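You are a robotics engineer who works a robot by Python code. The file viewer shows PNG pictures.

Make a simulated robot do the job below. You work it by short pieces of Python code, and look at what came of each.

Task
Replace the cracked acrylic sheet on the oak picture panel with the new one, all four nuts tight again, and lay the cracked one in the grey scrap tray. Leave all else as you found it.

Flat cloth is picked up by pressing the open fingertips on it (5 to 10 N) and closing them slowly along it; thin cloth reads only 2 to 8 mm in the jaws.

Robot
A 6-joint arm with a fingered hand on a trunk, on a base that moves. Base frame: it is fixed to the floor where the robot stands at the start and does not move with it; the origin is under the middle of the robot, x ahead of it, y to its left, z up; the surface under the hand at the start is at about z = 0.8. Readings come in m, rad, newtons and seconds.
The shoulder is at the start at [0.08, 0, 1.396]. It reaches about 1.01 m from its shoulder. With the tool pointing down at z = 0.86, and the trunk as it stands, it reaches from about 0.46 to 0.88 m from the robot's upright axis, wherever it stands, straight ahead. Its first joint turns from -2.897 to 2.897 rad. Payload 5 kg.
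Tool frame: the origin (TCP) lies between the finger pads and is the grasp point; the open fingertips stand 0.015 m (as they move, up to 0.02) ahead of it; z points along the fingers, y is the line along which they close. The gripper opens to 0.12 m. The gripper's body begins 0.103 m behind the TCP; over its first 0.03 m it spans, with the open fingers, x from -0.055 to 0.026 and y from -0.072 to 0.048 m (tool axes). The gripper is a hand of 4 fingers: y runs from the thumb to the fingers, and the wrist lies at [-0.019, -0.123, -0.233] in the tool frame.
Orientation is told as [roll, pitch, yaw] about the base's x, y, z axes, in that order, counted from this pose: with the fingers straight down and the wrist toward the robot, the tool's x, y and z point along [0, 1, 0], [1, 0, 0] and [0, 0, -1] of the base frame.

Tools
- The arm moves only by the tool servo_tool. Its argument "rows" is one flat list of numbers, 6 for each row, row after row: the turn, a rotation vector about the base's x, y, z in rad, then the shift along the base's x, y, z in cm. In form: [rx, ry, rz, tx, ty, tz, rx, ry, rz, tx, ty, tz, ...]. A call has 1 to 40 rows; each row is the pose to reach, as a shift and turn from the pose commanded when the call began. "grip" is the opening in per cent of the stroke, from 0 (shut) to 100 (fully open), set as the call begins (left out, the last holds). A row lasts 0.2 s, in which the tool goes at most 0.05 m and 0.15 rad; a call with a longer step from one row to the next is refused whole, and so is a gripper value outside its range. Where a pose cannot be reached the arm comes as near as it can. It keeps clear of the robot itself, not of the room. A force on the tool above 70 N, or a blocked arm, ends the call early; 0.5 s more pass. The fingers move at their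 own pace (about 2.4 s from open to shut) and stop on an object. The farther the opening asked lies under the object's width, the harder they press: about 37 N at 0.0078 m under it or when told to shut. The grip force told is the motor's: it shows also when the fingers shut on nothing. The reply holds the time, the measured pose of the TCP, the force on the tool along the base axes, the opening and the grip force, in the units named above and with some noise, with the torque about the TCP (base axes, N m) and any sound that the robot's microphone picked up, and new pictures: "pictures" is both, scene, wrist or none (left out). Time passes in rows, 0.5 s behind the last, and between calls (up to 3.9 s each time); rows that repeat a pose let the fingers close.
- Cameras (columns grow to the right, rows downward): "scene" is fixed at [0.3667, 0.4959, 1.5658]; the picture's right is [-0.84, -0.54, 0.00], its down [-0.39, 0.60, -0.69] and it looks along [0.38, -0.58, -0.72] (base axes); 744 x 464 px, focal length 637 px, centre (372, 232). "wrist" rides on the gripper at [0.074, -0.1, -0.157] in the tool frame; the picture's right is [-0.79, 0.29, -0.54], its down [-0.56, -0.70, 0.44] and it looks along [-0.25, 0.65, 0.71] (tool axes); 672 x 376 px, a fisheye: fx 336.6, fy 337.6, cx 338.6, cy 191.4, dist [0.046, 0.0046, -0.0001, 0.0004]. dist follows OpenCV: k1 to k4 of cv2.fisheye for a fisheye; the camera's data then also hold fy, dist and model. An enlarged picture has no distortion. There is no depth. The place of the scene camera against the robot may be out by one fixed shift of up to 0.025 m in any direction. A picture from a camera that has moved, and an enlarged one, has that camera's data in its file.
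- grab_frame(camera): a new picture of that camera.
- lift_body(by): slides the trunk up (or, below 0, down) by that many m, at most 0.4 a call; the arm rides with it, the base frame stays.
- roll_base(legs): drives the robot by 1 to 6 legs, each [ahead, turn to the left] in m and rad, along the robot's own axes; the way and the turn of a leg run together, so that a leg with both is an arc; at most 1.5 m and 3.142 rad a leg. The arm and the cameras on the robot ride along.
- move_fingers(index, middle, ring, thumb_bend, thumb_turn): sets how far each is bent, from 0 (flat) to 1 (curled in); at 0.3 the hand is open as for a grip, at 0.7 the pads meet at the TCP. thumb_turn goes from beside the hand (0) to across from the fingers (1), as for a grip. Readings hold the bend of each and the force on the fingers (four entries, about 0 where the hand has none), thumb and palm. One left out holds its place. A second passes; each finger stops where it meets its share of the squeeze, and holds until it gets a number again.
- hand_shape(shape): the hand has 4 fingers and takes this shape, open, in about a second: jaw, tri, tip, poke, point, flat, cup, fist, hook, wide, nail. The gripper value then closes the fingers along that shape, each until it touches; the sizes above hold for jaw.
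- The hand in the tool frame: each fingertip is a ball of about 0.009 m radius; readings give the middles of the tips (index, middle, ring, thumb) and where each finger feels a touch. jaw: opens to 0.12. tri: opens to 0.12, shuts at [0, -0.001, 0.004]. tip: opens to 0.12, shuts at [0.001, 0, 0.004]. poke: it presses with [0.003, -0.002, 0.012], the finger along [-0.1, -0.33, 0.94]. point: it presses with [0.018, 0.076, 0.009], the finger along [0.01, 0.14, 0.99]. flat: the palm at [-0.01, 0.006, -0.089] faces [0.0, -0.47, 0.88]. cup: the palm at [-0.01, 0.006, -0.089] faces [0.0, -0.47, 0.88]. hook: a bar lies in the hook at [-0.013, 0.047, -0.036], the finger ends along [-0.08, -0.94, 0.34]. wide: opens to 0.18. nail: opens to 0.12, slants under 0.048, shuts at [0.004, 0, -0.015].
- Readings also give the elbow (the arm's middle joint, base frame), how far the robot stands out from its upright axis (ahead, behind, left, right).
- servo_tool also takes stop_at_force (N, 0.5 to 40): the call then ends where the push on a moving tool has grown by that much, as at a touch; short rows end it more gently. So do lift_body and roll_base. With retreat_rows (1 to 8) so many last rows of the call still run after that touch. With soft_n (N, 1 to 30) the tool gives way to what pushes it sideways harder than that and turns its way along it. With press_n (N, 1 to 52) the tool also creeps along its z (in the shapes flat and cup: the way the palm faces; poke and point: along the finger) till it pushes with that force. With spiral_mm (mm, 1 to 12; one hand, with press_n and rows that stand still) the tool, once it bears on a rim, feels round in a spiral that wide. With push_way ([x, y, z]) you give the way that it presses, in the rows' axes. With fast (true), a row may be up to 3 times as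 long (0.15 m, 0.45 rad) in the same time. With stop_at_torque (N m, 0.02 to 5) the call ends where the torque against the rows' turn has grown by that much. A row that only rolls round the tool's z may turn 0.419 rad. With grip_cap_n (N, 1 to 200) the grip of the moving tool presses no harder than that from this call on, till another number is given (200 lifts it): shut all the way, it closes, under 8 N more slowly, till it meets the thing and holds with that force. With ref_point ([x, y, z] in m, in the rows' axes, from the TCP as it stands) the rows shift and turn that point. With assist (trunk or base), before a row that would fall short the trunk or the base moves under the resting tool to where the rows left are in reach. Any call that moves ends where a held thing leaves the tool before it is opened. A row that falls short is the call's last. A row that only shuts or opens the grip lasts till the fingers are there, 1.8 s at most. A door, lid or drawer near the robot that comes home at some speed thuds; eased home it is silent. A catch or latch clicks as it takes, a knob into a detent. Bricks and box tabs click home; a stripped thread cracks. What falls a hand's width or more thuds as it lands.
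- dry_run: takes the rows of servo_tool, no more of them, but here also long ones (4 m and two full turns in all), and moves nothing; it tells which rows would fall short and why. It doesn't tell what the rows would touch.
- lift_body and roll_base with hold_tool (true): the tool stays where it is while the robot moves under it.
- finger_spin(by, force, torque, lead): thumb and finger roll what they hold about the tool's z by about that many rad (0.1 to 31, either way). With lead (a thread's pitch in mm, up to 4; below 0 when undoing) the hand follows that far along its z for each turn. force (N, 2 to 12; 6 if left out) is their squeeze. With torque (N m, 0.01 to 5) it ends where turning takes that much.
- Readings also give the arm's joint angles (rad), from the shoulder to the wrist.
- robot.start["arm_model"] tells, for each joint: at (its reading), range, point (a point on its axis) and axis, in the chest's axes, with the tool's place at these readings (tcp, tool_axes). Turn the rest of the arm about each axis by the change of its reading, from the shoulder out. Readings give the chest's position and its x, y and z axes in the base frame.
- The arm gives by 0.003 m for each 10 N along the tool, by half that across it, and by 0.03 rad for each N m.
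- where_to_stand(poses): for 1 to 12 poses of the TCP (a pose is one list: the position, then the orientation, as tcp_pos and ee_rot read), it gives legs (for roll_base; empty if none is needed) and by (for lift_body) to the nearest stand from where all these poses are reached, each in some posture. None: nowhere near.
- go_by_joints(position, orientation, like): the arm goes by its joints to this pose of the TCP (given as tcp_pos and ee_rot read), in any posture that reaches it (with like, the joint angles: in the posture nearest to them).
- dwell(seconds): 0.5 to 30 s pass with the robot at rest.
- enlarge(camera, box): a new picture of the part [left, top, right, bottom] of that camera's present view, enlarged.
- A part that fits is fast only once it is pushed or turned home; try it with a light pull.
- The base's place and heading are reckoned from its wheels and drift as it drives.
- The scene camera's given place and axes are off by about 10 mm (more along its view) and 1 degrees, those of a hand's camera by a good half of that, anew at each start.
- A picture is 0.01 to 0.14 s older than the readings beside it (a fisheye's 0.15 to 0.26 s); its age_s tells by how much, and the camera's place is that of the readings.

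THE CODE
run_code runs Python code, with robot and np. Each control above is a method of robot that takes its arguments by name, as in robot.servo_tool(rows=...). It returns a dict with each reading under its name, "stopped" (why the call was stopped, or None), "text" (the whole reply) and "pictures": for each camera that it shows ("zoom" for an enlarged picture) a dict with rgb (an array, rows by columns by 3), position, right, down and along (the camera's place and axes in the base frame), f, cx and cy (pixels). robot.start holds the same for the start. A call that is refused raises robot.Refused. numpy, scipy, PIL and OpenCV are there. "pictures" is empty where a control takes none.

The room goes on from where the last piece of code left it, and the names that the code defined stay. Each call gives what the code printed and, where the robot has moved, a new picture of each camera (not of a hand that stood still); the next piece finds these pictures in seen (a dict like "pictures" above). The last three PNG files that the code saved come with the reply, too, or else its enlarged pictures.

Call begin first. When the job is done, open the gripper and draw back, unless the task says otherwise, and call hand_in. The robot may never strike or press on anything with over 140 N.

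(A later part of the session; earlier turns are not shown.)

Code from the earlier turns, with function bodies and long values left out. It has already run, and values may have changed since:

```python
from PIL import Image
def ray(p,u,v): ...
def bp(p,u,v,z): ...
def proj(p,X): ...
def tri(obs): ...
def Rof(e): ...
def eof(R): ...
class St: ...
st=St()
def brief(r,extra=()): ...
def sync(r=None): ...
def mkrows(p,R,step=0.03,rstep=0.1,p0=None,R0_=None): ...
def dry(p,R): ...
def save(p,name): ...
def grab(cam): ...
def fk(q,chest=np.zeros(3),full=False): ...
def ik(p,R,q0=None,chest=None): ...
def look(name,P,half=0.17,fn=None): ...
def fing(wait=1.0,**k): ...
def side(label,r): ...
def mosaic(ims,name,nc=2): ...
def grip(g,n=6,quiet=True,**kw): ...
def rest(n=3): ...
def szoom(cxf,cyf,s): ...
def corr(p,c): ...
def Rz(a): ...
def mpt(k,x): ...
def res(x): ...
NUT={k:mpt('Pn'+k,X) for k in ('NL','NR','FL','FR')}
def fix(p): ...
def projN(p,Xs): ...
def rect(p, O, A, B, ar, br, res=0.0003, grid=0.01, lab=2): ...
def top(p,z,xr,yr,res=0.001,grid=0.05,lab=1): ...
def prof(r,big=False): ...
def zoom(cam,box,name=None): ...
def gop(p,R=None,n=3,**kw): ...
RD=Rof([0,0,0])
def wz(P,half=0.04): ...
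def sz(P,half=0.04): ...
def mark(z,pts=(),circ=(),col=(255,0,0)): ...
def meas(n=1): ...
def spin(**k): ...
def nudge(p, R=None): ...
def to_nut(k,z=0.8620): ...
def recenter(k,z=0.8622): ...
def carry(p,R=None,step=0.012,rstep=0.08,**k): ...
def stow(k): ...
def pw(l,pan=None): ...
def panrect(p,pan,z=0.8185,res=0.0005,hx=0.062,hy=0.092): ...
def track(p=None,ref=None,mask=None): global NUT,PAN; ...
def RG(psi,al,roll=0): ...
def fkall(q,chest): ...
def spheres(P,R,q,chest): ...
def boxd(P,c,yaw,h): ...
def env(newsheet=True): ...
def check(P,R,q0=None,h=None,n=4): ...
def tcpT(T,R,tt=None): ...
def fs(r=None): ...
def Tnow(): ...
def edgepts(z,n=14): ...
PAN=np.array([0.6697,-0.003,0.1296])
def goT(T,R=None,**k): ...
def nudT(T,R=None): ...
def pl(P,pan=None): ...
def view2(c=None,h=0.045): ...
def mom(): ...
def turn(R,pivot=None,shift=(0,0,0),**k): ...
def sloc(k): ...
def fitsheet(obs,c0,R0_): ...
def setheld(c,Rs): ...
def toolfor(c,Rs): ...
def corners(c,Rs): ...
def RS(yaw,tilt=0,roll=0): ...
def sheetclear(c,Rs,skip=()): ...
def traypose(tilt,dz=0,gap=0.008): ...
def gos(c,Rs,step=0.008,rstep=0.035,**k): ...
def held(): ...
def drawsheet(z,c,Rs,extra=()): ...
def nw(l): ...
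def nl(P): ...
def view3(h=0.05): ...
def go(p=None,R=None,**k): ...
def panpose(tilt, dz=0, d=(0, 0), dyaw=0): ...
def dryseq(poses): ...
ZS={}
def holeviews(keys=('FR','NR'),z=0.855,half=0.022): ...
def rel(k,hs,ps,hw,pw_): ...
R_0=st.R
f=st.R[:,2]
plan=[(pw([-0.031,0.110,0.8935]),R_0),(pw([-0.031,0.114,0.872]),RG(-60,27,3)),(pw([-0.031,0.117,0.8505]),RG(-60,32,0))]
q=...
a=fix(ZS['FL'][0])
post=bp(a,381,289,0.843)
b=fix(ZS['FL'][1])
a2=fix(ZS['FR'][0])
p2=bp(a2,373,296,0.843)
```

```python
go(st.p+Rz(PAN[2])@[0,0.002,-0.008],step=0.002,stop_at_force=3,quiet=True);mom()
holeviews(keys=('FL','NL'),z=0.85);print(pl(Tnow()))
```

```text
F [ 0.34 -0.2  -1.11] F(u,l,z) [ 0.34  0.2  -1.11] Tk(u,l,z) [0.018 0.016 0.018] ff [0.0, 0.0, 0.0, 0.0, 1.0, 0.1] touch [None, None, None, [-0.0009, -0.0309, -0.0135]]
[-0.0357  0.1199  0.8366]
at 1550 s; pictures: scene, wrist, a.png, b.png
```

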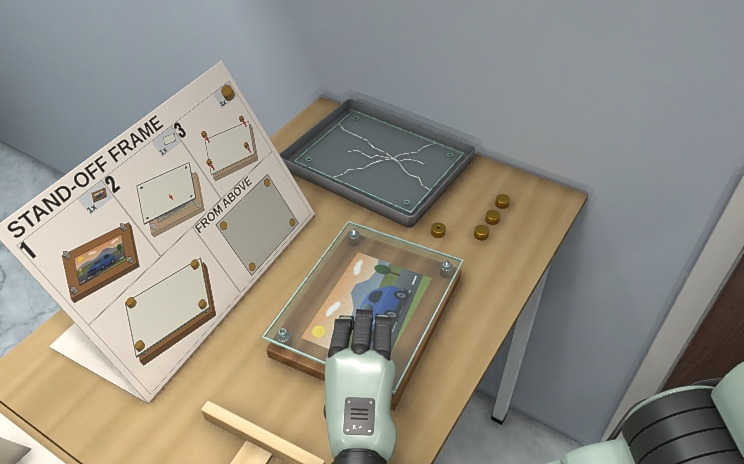

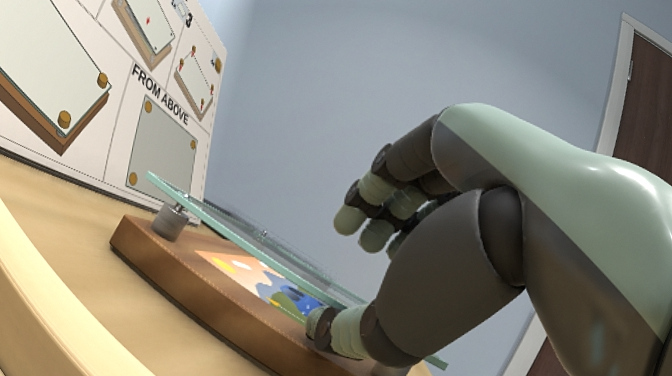

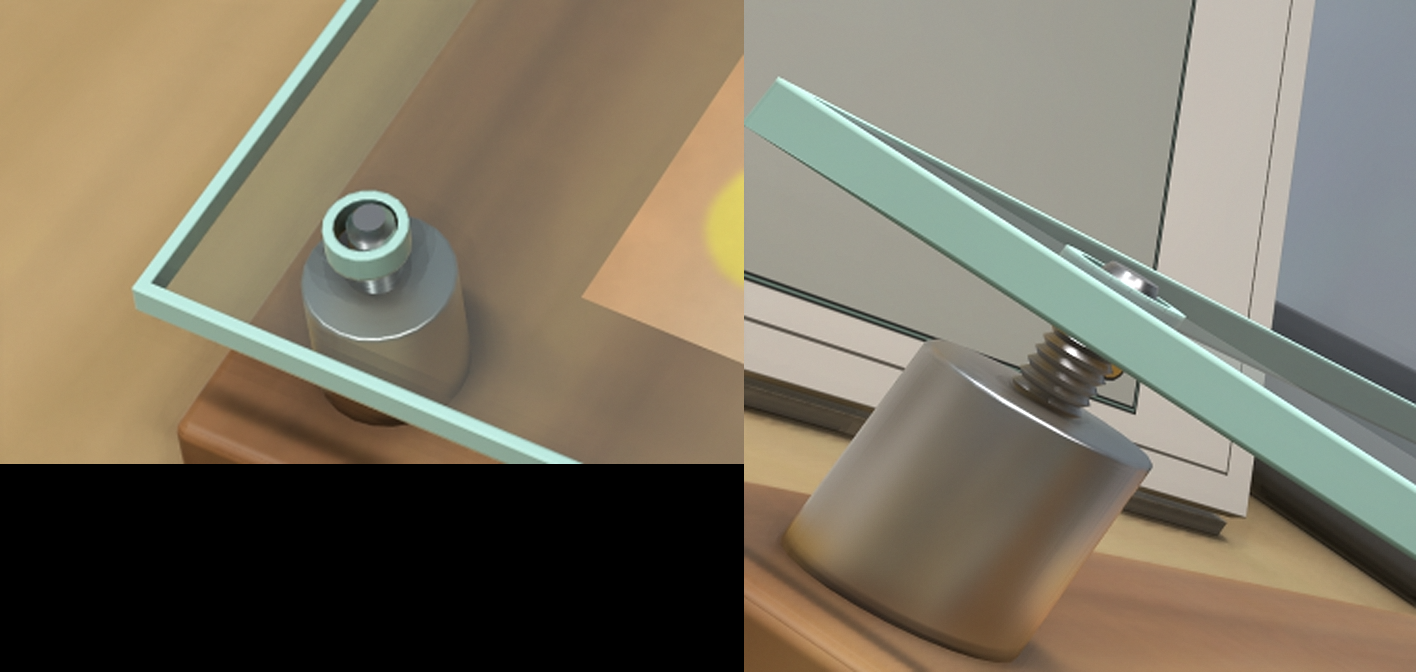

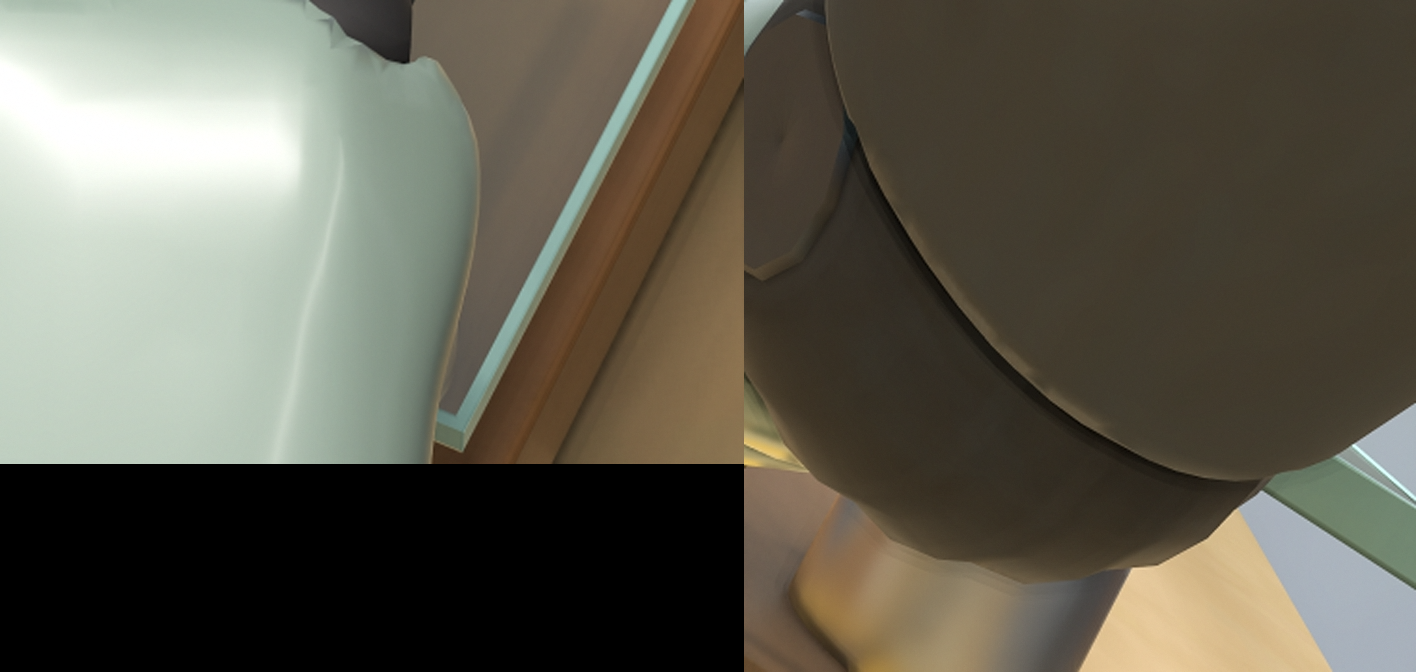

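```python
go(st.p+Rz(PAN[2])@[0,0.028,-0.0005],step=0.002,stop_at_force=4,extra=('heard',))
go(st.p+[0,0.004,0.07],step=0.008,stop_at_force=3,quiet=True)
seq=[(np.array([0.64,0.10,0.96]),RG(-30,20)),(np.array([0.66,0.0195,0.98]),RG(0,20))]
dryseq(seq)
for P_,R_ in seq: go(P_,R_,step=0.015,rstep=0.06,quiet=True);print(st.last['joint angles'])
nudge(*seq[-1]);print(st.last['joint angles'])
dry(seq[-1][0],RD)
go(None,RD,rstep=0.1,extra=('joint angles',))
go([0.60,-0.2,0.97],RD,quiet=True)
track()
mosaic([mark(sz(NUT[k]-[0,0,0.014],0.025),[NUT[k]-[0,0,0.0035]]) for k in ('FL','FR','NL','NR')],'a.png')
```

```text
t 1553.6 stop None pos [0.6216, 0.1239, 0.8684] rot [0.009, -1.016, -1.06] F [0.2, 0.0, -0.1] T [0.03, 0.03, -0.03] w 0.0483 g 0.1 ff [0.0, 0.0, 0.1, 0.0, 0.0, 0.0]
   | joints allow a turn about the tool's z of: [0.175, -1.396]
every row is in reach
fingertips at the last pose, as now bent (base frame): [[0.675, 0.027, 1.01], [0.676, 0.005, 1.01], [0.673, -0.016, 1.012], [0.652, 0.019, 0.947]]
[-0.583, 0.035, 0.0, 1.433, 1.197, 1.162, -1.323]
[0.002, -0.143, 0.0, 1.681, -0.017, 0.325, 0.019]
[0.007, -0.141, 0.0, 1.677, -0.038, 0.33, 0.033]
every row is in reach
fingertips at the last pose, as now bent (base frame): [[0.693, 0.026, 0.977], [0.693, 0.003, 0.976], [0.694, -0.017, 0.98], [0.626, 0.018, 0.977]]
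t 1565.8 stop None pos [0.6605, 0.0174, 0.9814] rot [0.0, 0.001, 0.003] F [0.5, -0.7, -0.8] T [-0.02, -0.01, -0.01] w 0.0483 g 0.0 ff [0.2, 0.0, 0.0, 0.0, 0.0, 0.0]
   | joint angles: [0.003, 0.328, 0.0, 1.92, 0.002, -1.599, -0.003]
   | joints allow a turn about the tool's z of: [1.222, -1.571]
panel [ 0.6688 -0.004   0.124 ] moved [0.     0.     0.0004] cc 0.9905982761330306
at 1568 s; pictures: scene, wrist, a.png
```

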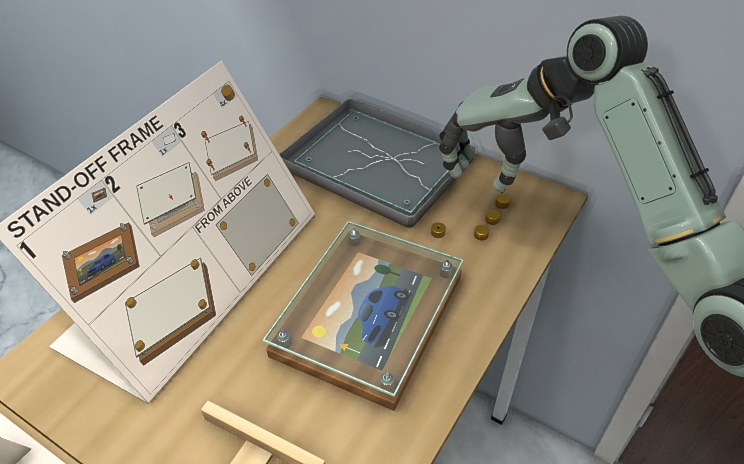

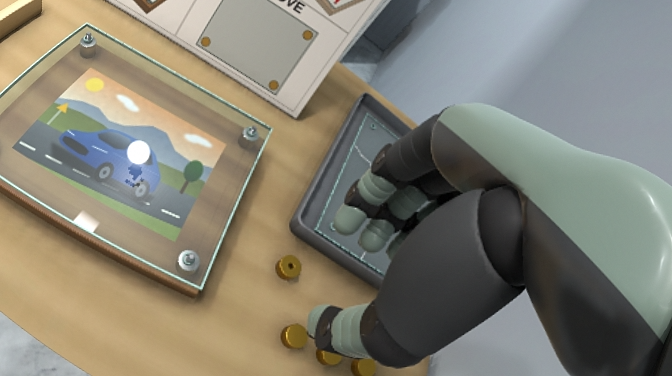

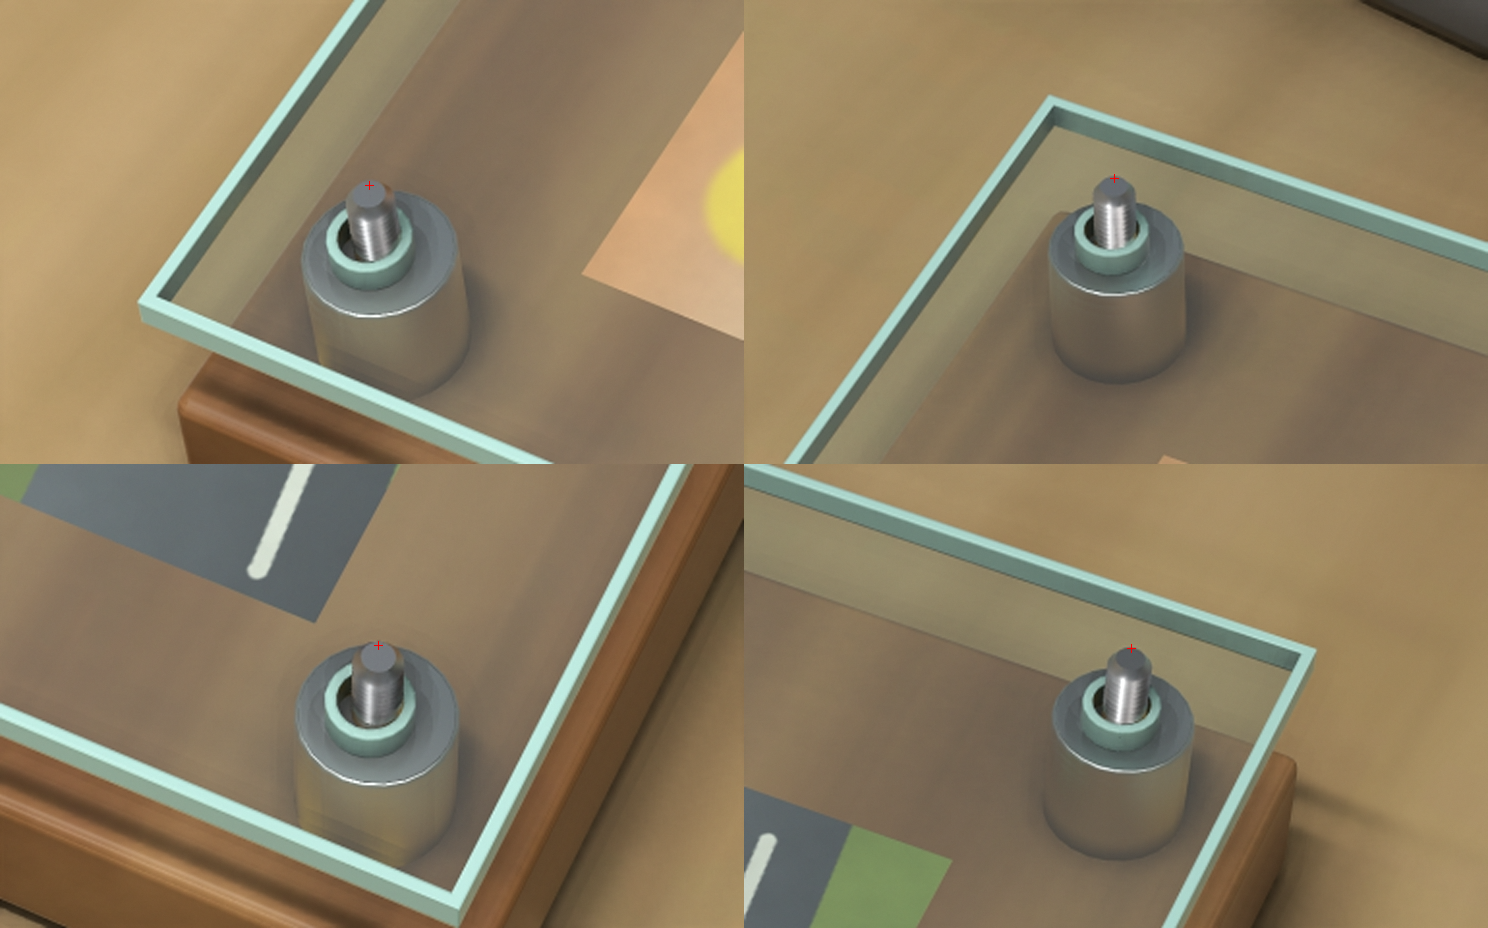

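```python
REF=panrect(sz(pw([0,0,0.82]),0.12),PAN)
robot.hand_shape(shape='tip');grip(32,6,grip_cap_n=8)
zn=sz([0.62,-0.28,0.81],0.06)
im=rect(zn,[0,0,0.814],[0,1,0],[1,0,0],(-0.19,-0.37),(0.69,0.57),0.0002,0.01,1);im.save('a.png')
go([0.60,-0.25,0.85],RD,step=0.015,quiet=True);nudge(np.array([0.60,-0.25,0.84]),RD);meas()
zw=wz([0.6,-0.25,0.81],0.04);rect(zw,[0,0,0.814],[0,1,0],[1,0,0],(-0.22,-0.28),(0.63,0.57),0.0001,0.005,1).save('b.png');save(zw,'c.png')
```

```text
at 1576 s; pictures: scene, wrist, a.png, b.png, c.png
```

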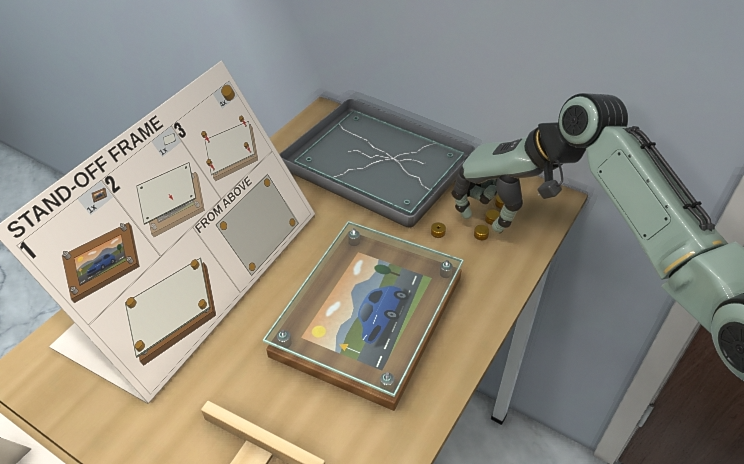

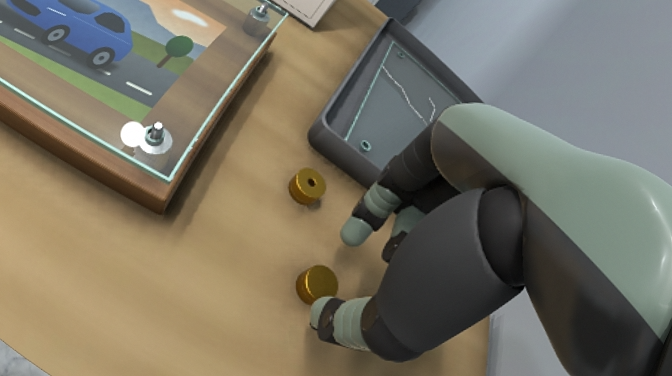

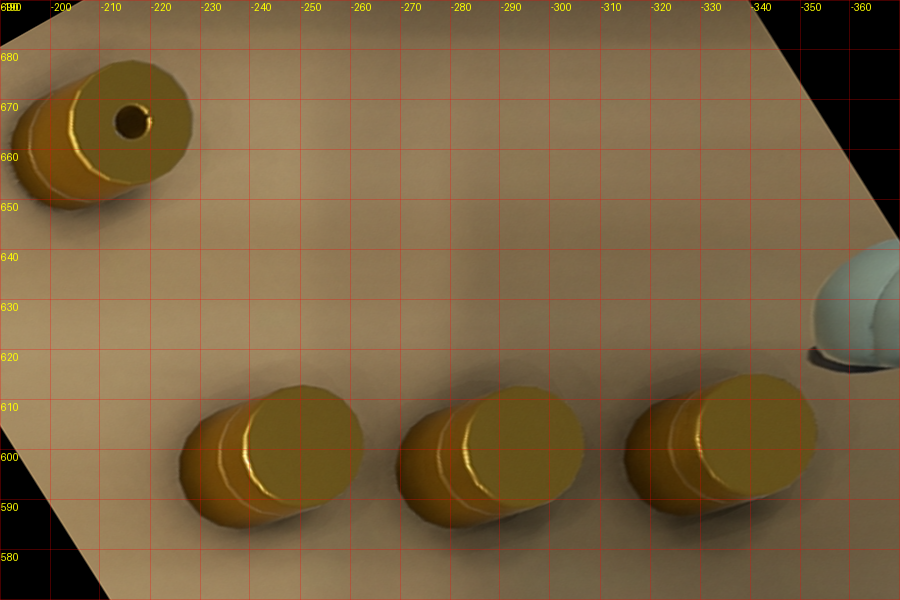

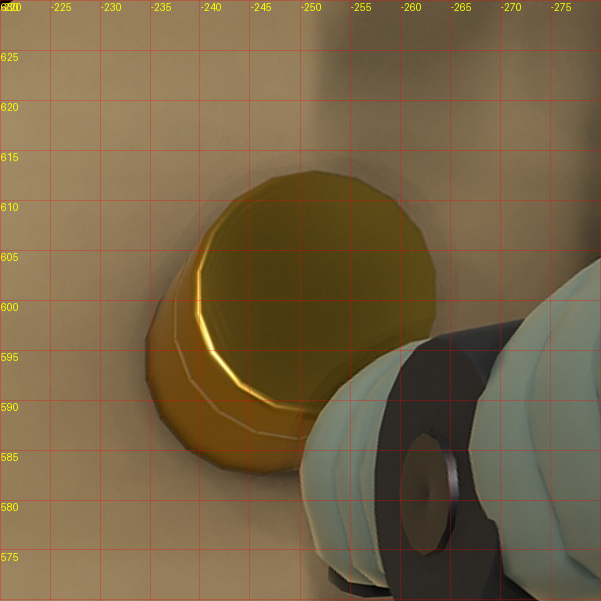

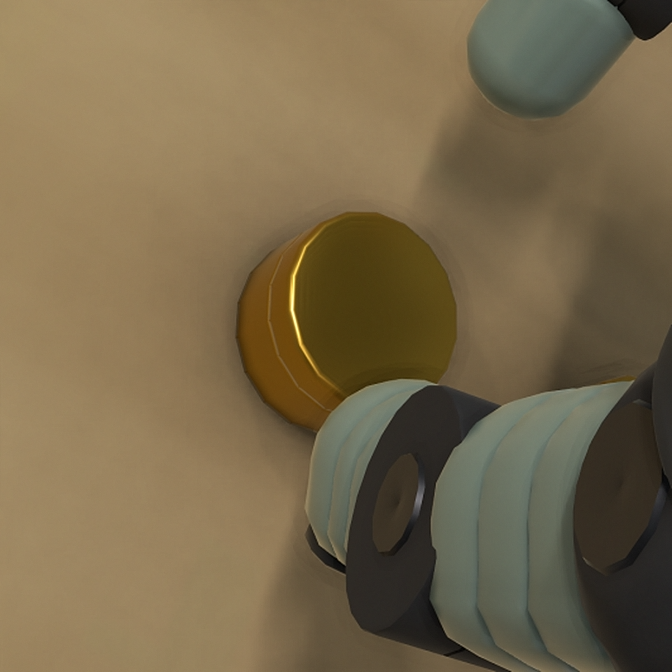

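```python
import inspect
P,R=meas();print(P,eof(R),st.tips)
mark(wz([0.601,-0.251,0.814],0.05),[],[([0.601,-0.251,0.814],0.012)]).save('a.png')
mark(sz([0.62,-0.27,0.814],0.09),[],[([0.601,-0.251,0.814],0.012),([0.6005,-0.2945,0.814],0.012),([0.603,-0.3415,0.814],0.012)]).save('b.png')
Image.fromarray(grab('scene')['rgb']).save('c.png')
```

```text
[ 0.6013 -0.2509  0.8403] [-0.002 -0.004  0.002] [[ 0.      0.0286  0.0044]
 [-0.0125 -0.0035 -0.0564]
 [-0.033  -0.008  -0.0646]
 [-0.0003 -0.0293  0.004 ]]
at 1577 s; pictures: scene, wrist, a.png, b.png, c.png
```

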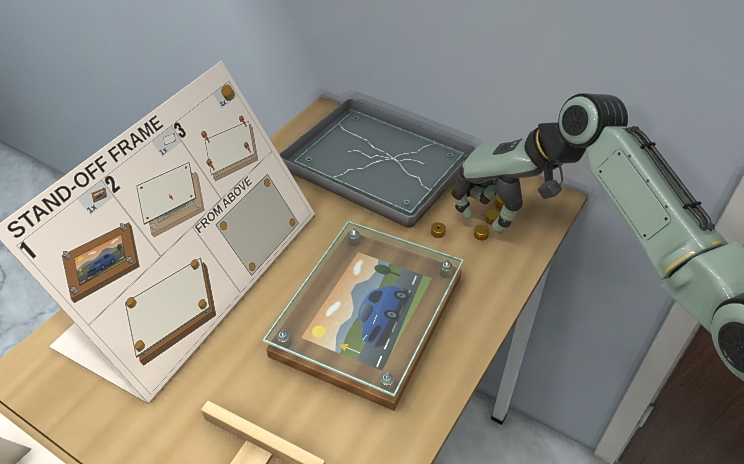

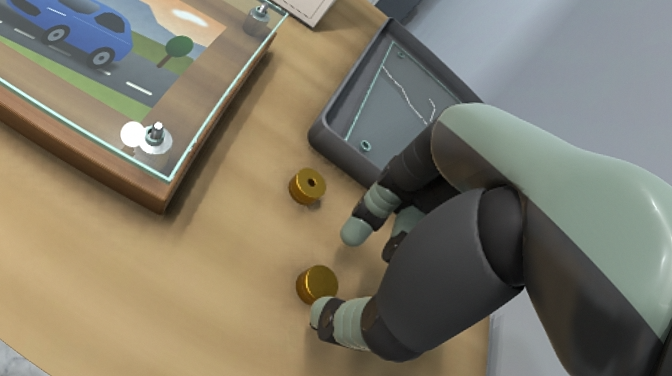

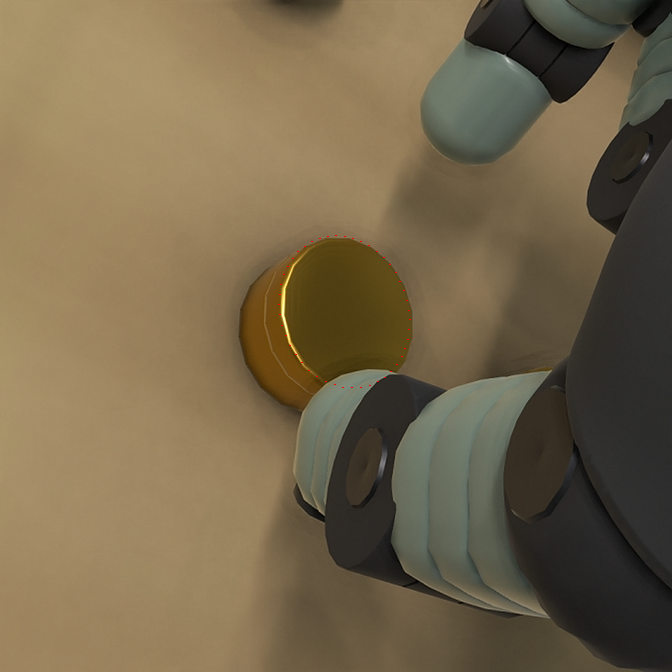

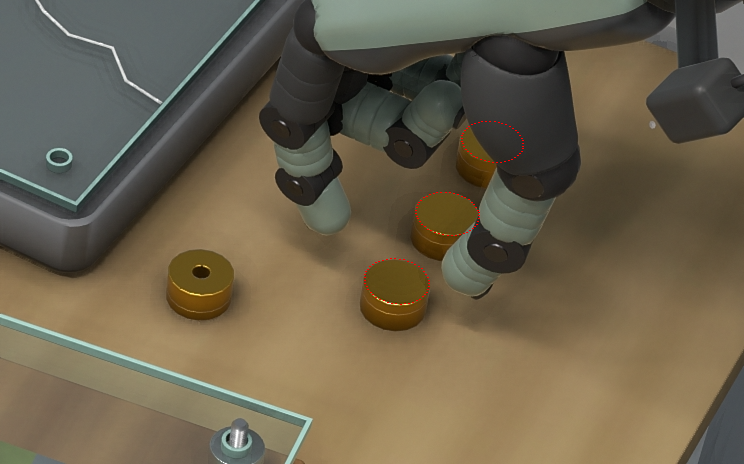

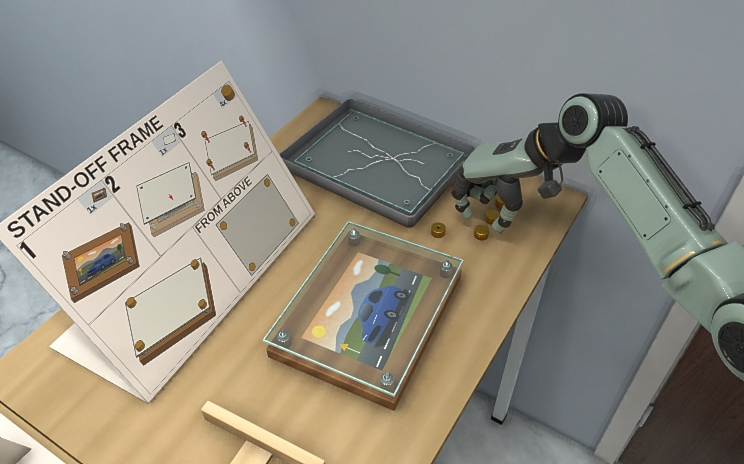

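```python
def pick(xy,g=28):
    go(np.r_[xy,0.826],RD,step=0.006,quiet=True,grip=g)
    nudge(np.r_[xy,0.824],RD)
    r=go(np.r_[xy,0.810],step=0.002,stop_at_force=1.5,quiet=True)
    P,R=meas();print('touch',P,st.mF)
    st.p,st.R=P,R
    return P
xy=np.array([0.601,-0.2515])
pick(xy)
mark(wz(np.r_[xy,0.81],0.035),[],[(np.r_[xy,0.814],0.012)]).save('a.png')
mark(sz(np.r_[xy,0.81],0.04),[],[(np.r_[xy,0.814],0.012)]).save('b.png')
```

```text
t 1580.8 stop stopped in row 7: the force on the tool changed by as much as was asked; the commanded pose now lies on the row's line, as far along as the tool got pos [0.6016, -0.2517, 0.8162] rot [0.005, 0.0, 0.0] F [0.4, -0.3, -0.5] T [-0.04, 0.02, -0.04] w 0.0318 g 0.1 ff [0.2, 0.1, 0.0, 0.0, 0.0, 0.1]
   | joints allow a turn about the tool's z of: [2.793, -1.571]
   | stopped in row 7: the force on the tool changed by as much as was asked; the commanded pose now lies on the row's line, as far along as the tool got
touch [ 0.6003 -0.2503  0.8155] [-0.07  0.1  -0.12]
at 1581 s; pictures: scene, wrist, a.png, b.png
```

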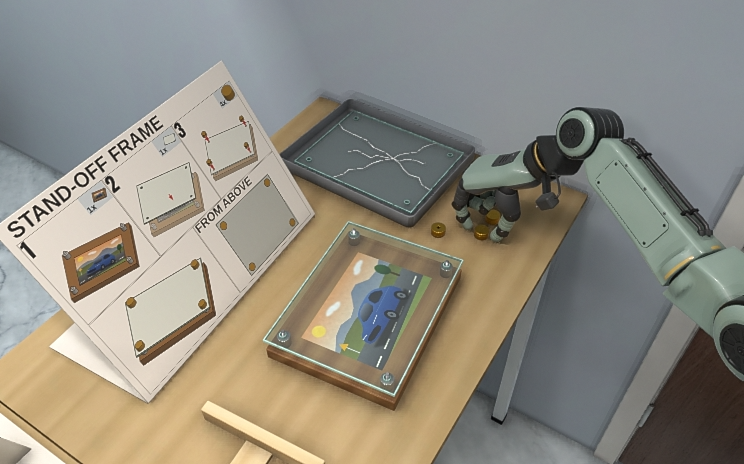

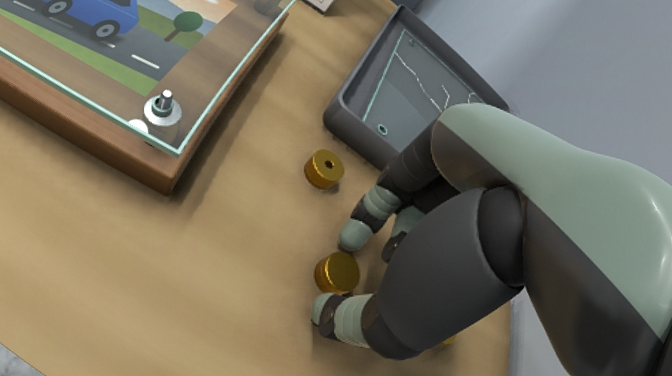

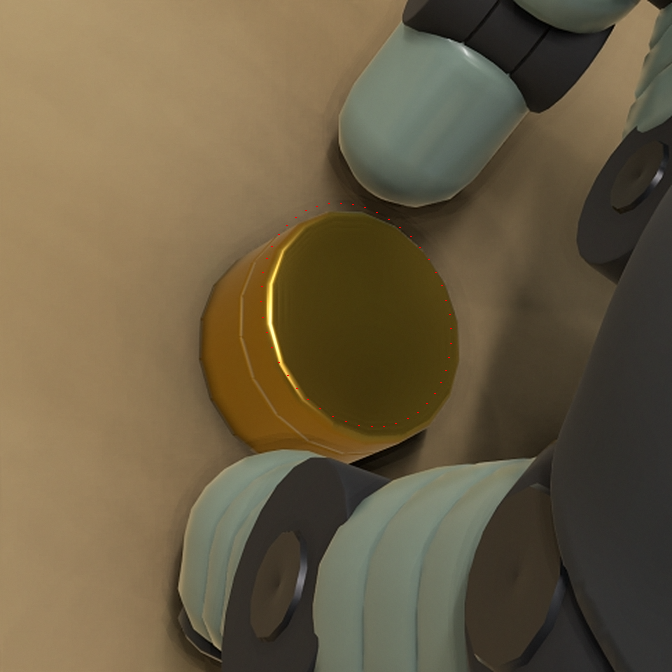

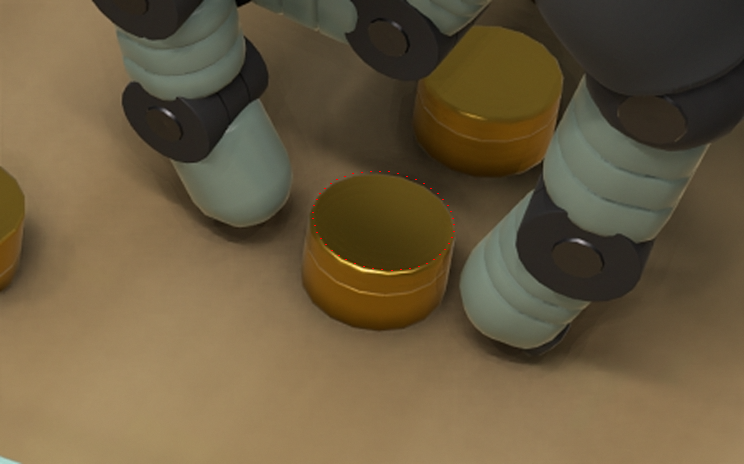

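```python
r=grip(0,10,quiet=False,grip_cap_n=8)
P,R=meas();print(P,st.mF,st.tips)
carry(st.p+[0,0,0.012],step=0.003,extra=('touch',))
P,R=meas();print(P,eof(R),st.mF,st.tips);brief(st.last,('touch',))
mark(wz(P,0.03),[P],[(P-[0,0,0.0015],0.012),(P-[0,0,0.0155],0.012)]).save('a.png')
mark(sz(P,0.03),[P],[(P-[0,0,0.0015],0.012),(P-[0,0,0.0155],0.012)]).save('b.png')
```

```text
t 1584.3 stop None pos [0.6003, -0.2504, 0.8155] rot [0.005, 0.0, 0.002] F [-0.4, 1.3, -0.5] T [0.0, 0.01, 0.02] w 0.0197 g 8.7 ff [7.2, 0.1, 0.1, 0.1, 6.9, 0.0]
   | mean force: [-0.1, 0.14, 0.24]
   | bend: [0.63, 1.0, 1.0, 0.62, 1.0]
   | fingertips: [[0.0008, 0.0183, 0.0049], [-0.0107, -0.0024, -0.0693], [-0.033, -0.0052, -0.0779], [-0.0002, -0.0208, 0.0028]]
   | touch: [[0.0014, 0.0112, 0.0059], -, -, [0.0002, -0.0145, 0.003]]
   | joints allow a turn about the tool's z of: [2.793, -1.571]
[ 0.6003 -0.2504  0.8155] [-0.26  0.06  0.3 ] [[ 0.0008  0.0183  0.0049]
 [-0.0107 -0.0024 -0.0693]
 [-0.033  -0.0052 -0.0779]
 [-0.0002 -0.0208  0.0028]]
[ 0.6014 -0.2522  0.8287] [0.005 0.    0.002] [ 0.04 -0.1  -0.66] [[ 0.0008  0.0183  0.0049]
 [-0.0107 -0.0024 -0.0693]
 [-0.033  -0.0052 -0.0779]
 [-0.0002 -0.0208  0.0028]]
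t 1586.8 stop None pos [0.6014, -0.2522, 0.8287] rot [0.005, 0.0, 0.002] F [0.4, 0.9, -0.4] T [-0.02, 0.01, -0.03] w 0.0197 g 7.8 ff [6.7, 0.0, 0.0, 0.0, 6.7, 0.0]
   | mean force: [0.04, -0.1, -0.66]
   | touch: [[0.0007, 0.0111, 0.0052], -, -, [-0.0002, -0.0127, 0.0037]]
at 1587 s; pictures: scene, wrist, a.png, b.png
```

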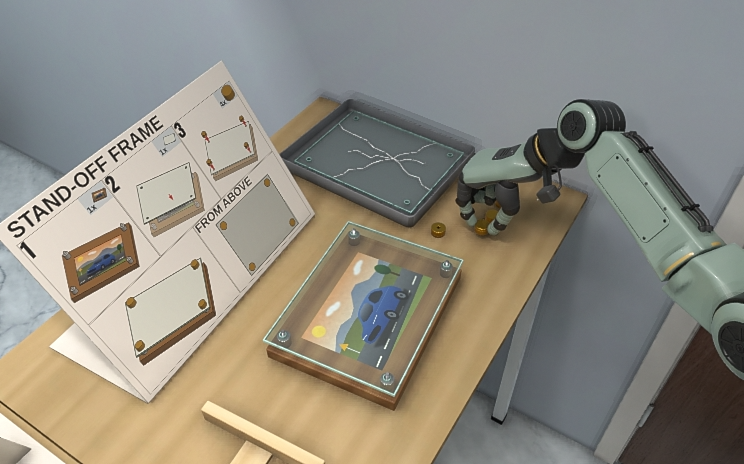

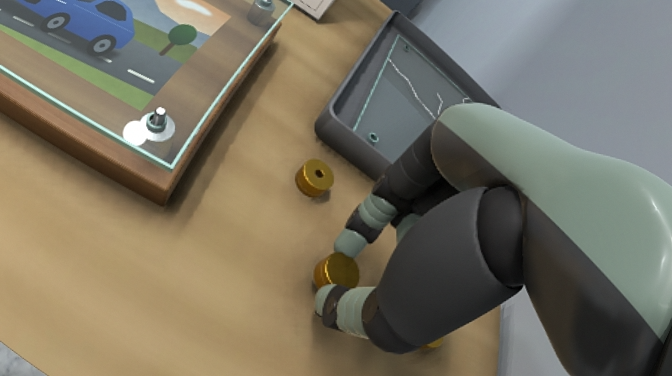

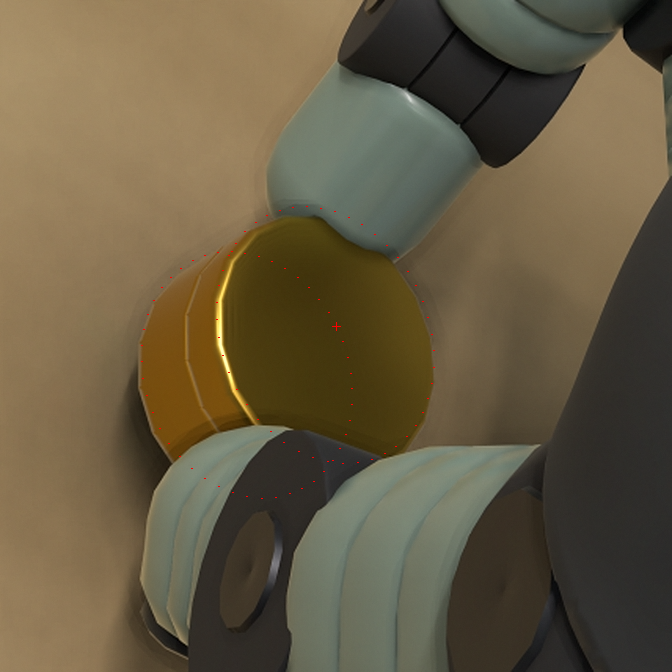

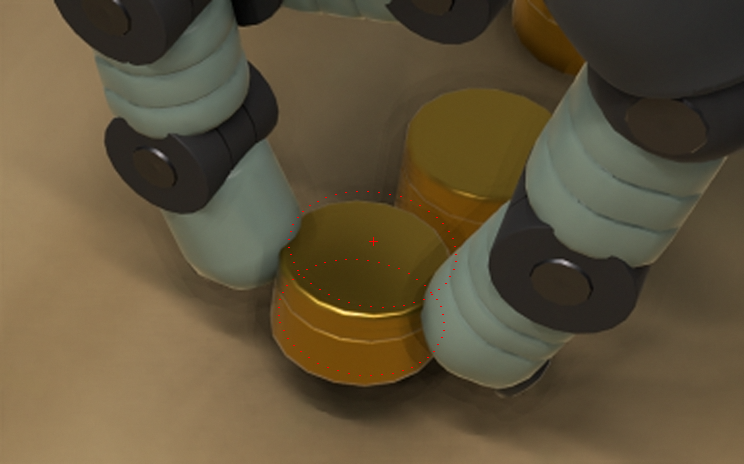

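```python
carry(st.p+[0,0,0.02],step=0.005)
carry([0.601,-0.2515,0.885],RD)
carry([0.66,-0.17,0.885])
k='FR';xy=NUT[k][:2]
carry(np.r_[xy+[0.001,0],0.885])
nudge(np.r_[xy+[0.001,0],0.880],RD)
P,R=meas();print(P,eof(R),st.mF,st.tips);brief(st.last,('touch',))
tipP=np.r_[xy,0.8545]
zw=wz(P-[0,0,0.015],0.035);zs=sz(P-[0,0,0.015],0.03)
mark(zw,[P,tipP],[(P-[0,0,0.0015],0.012),(P-[0,0,0.0155],0.012),(tipP,0.003)]).save('a.png')
mark(zs,[P,tipP],[(P-[0,0,0.0015],0.012),(P-[0,0,0.0155],0.012),(tipP,0.003)]).save('b.png')
```

```text
[ 0.7623 -0.1054  0.8796] [-0.001 -0.004  0.001] [-0.16 -0.31 -0.3 ] [[ 0.0013  0.0186  0.0058]
 [-0.0107 -0.0024 -0.0693]
 [-0.0331 -0.0039 -0.078 ]
 [ 0.0012 -0.0204  0.0035]]
t 1595.9 stop None pos [0.7623, -0.1054, 0.8796] rot [-0.001, -0.004, 0.001] F [0.5, 0.3, -1.1] T [0.01, 0.01, -0.02] w 0.0208 g 7.4 ff [7.4, 0.1, 0.0, 0.0, 7.3, 0.0]
   | mean force: [-0.16, -0.31, -0.3]
   | touch: [[0.0021, 0.0111, 0.0049], -, -, [0.0006, -0.0124, 0.0028]]
at 1596 s; pictures: scene, wrist, a.png, b.png
```

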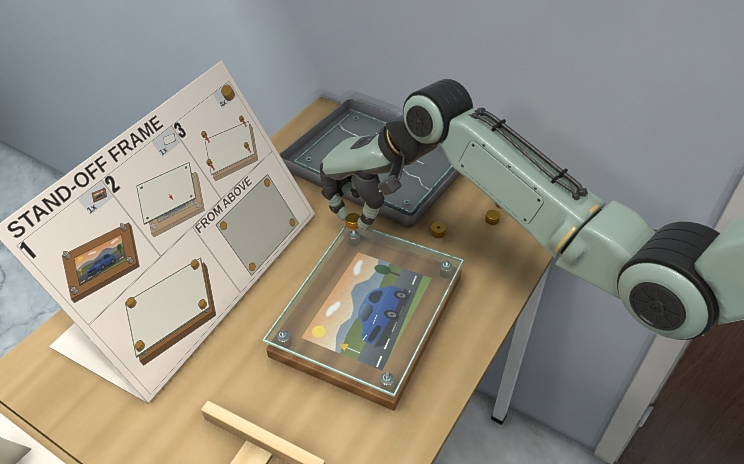

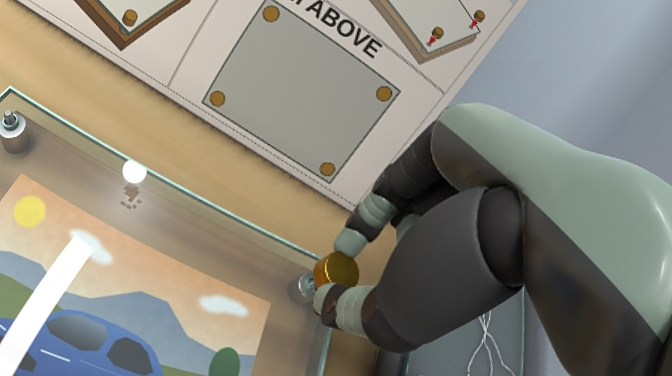

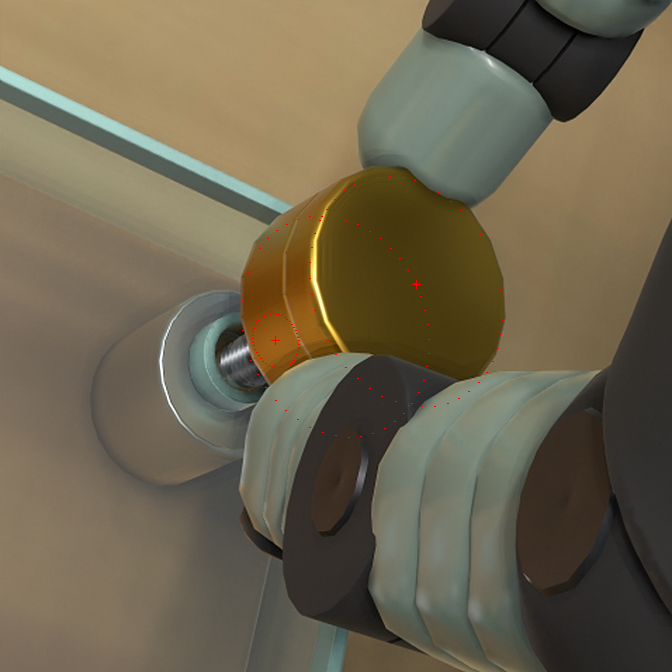

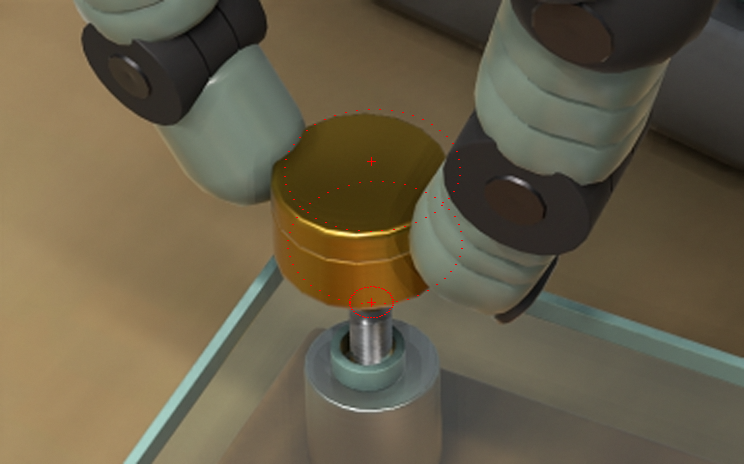

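```python
from scipy.ndimage import map_coordinates, gaussian_filter
def projN(q,Ps):
    Ps=np.array(Ps)-q['position'];x=Ps@np.array(q['right']);y=Ps@np.array(q['down']);z=Ps@np.array(q['along'])
    return np.stack([q['f']*x/z+q['cx'],q['f']*y/z+q['cy']],-1)
def circfit(z,C,rads,span=0.004,stepm=0.0002,angs=None,cap=None):
    q=fix(z);img=z['rgb'].astype(np.float32);img=np.stack([gaussian_filter(img[...,i],1.2) for i in range(3)],-1)
    a=np.linspace(0,2*np.pi,90,endpoint=False) if angs is None else np.radians(angs)
    D=np.stack([np.cos(a),np.sin(a),0*a],-1)
    g=np.arange(-span,span+1e-9,stepm);X,Y=np.meshgrid(g,g,indexing='ij');O=np.stack([X+C[0],Y+C[1],0*X+C[2]],-1)[:,:,None,:]
    best=None
    for r in rads:
        vals=[]
        for dr in (-0.00025,0.00025):
            u=projN(q,O+D*(r+dr))-0.5
            vals.append(np.stack([map_coordinates(img[...,i],[u[...,1],u[...,0]],order=1,mode='nearest') for i in range(3)],-1))
        s=np.sqrt(np.linalg.norm(vals[0]-vals[1],axis=-1).clip(0,60)).mean(-1)
        i=np.unravel_index(s.argmax(),s.shape)
        if best is None or s[i]>best[0]: best=(s[i],np.r_[O[i][0]],r)
    return best
print(projN(fix(zs),[tipP]),proj(fix(zs),tipP))
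out={}
for n,z in (('w',zw),('s',zs)):
    a=circfit(z,P-[0,0,0.0015],[0.0112,0.0114,0.0116,0.0118,0.012]);b=circfit(z,np.r_[xy,0.8425],[0.0086,0.0088,0.009,0.0092,0.0094])
    print(n,a,b,(a[1]-b[1])[:2]*1000);out[n]=mark(z,[],[(a[1],a[2]),(b[1],b[2]),(a[1]-[0,0,0.014],0.012)])
out['w'].save('a.png');out['s'].save('b.png')
```

```text
[[371.6113 302.774 ]] [371.6113 302.774 ]
w (np.float32(6.072128), array([ 0.7635, -0.1052,  0.8781]), 0.012) (np.float32(4.287995), array([ 0.7618, -0.104 ,  0.8425]), 0.0094) [ 1.7216 -1.1551]
s (np.float32(5.7230563), array([ 0.7635, -0.1042,  0.8781]), 0.0116) (np.float32(5.0558653), array([ 0.762 , -0.1028,  0.8425]), 0.0094) [ 1.5216 -1.3551]
at 1596 s; pictures: a.png, b.png
```

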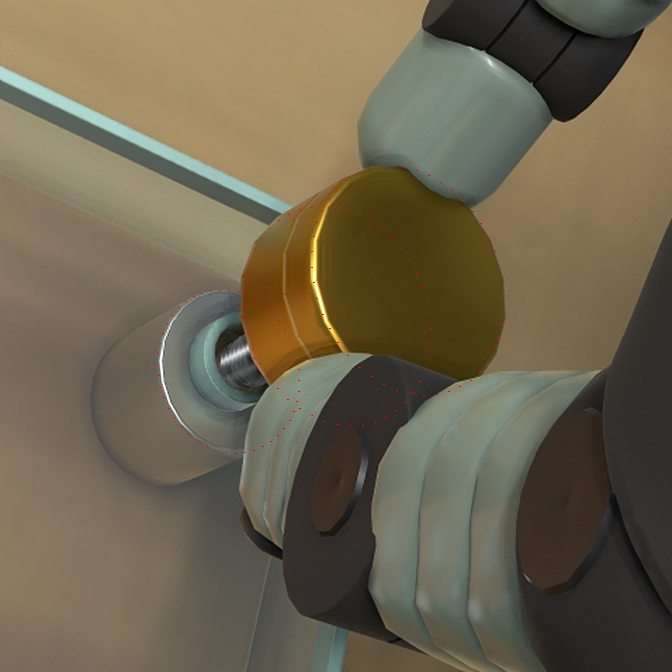

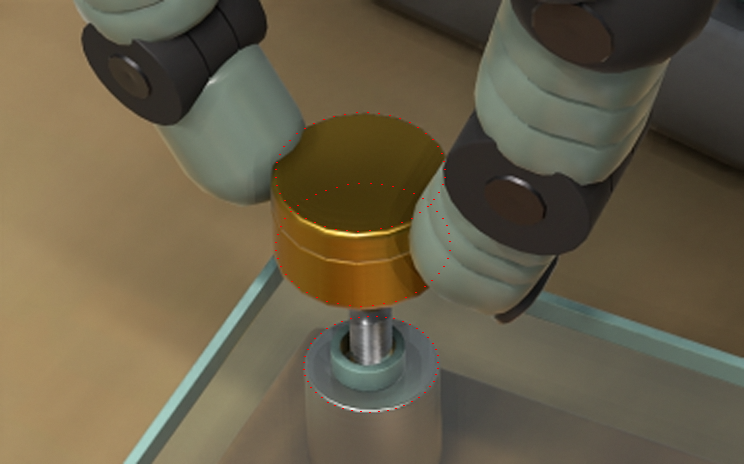

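```python
def offs(k,dz=0.0015,show=True):
    P,R=meas();xy=NUT[k][:2]
    zw=wz(P-[0,0,0.015],0.035);zs=sz(P-[0,0,0.015],0.03);res={}
    for n,z in (('w',zw),('s',zs)):
        a=circfit(z,P-[0,0,dz],[0.0116,0.0118,0.012],span=0.003);b=circfit(z,np.r_[xy,0.8425],[0.0092,0.0094,0.0096],span=0.003)
        res[n]=(a[1]-b[1])[:2];print(n,'nut',a[1][:2],round(float(a[0]),1),'post',b[1][:2],round(float(b[0]),1),'off mm',res[n]*1000)
        if show: mark(z,[],[(a[1],a[2]),(b[1],b[2]),(a[1]-[0,0,0.014],0.012)]).save('a.png' if n=='w' else 'b.png')
    print('tcp',P,'cmd',st.p,'F',st.mF)
    return res
go(st.p+[-0.0016,0.00125,-0.006],step=0.002,quiet=True,hold=1)
o=offs('FR')
```

```text
w nut [ 0.7615 -0.1013] 6.0 post [ 0.7618 -0.1024] 4.1 off mm [-0.2784  1.1449]
s nut [ 0.7615 -0.1019] 5.9 post [ 0.7624 -0.1038] 4.4 off mm [-0.8784  1.9449]
tcp [ 0.7599 -0.1019  0.8728] cmd [ 0.7612 -0.102   0.874 ] F [-0.25  0.1  -0.78]
at 1598 s; pictures: scene, wrist, a.png, b.png
```

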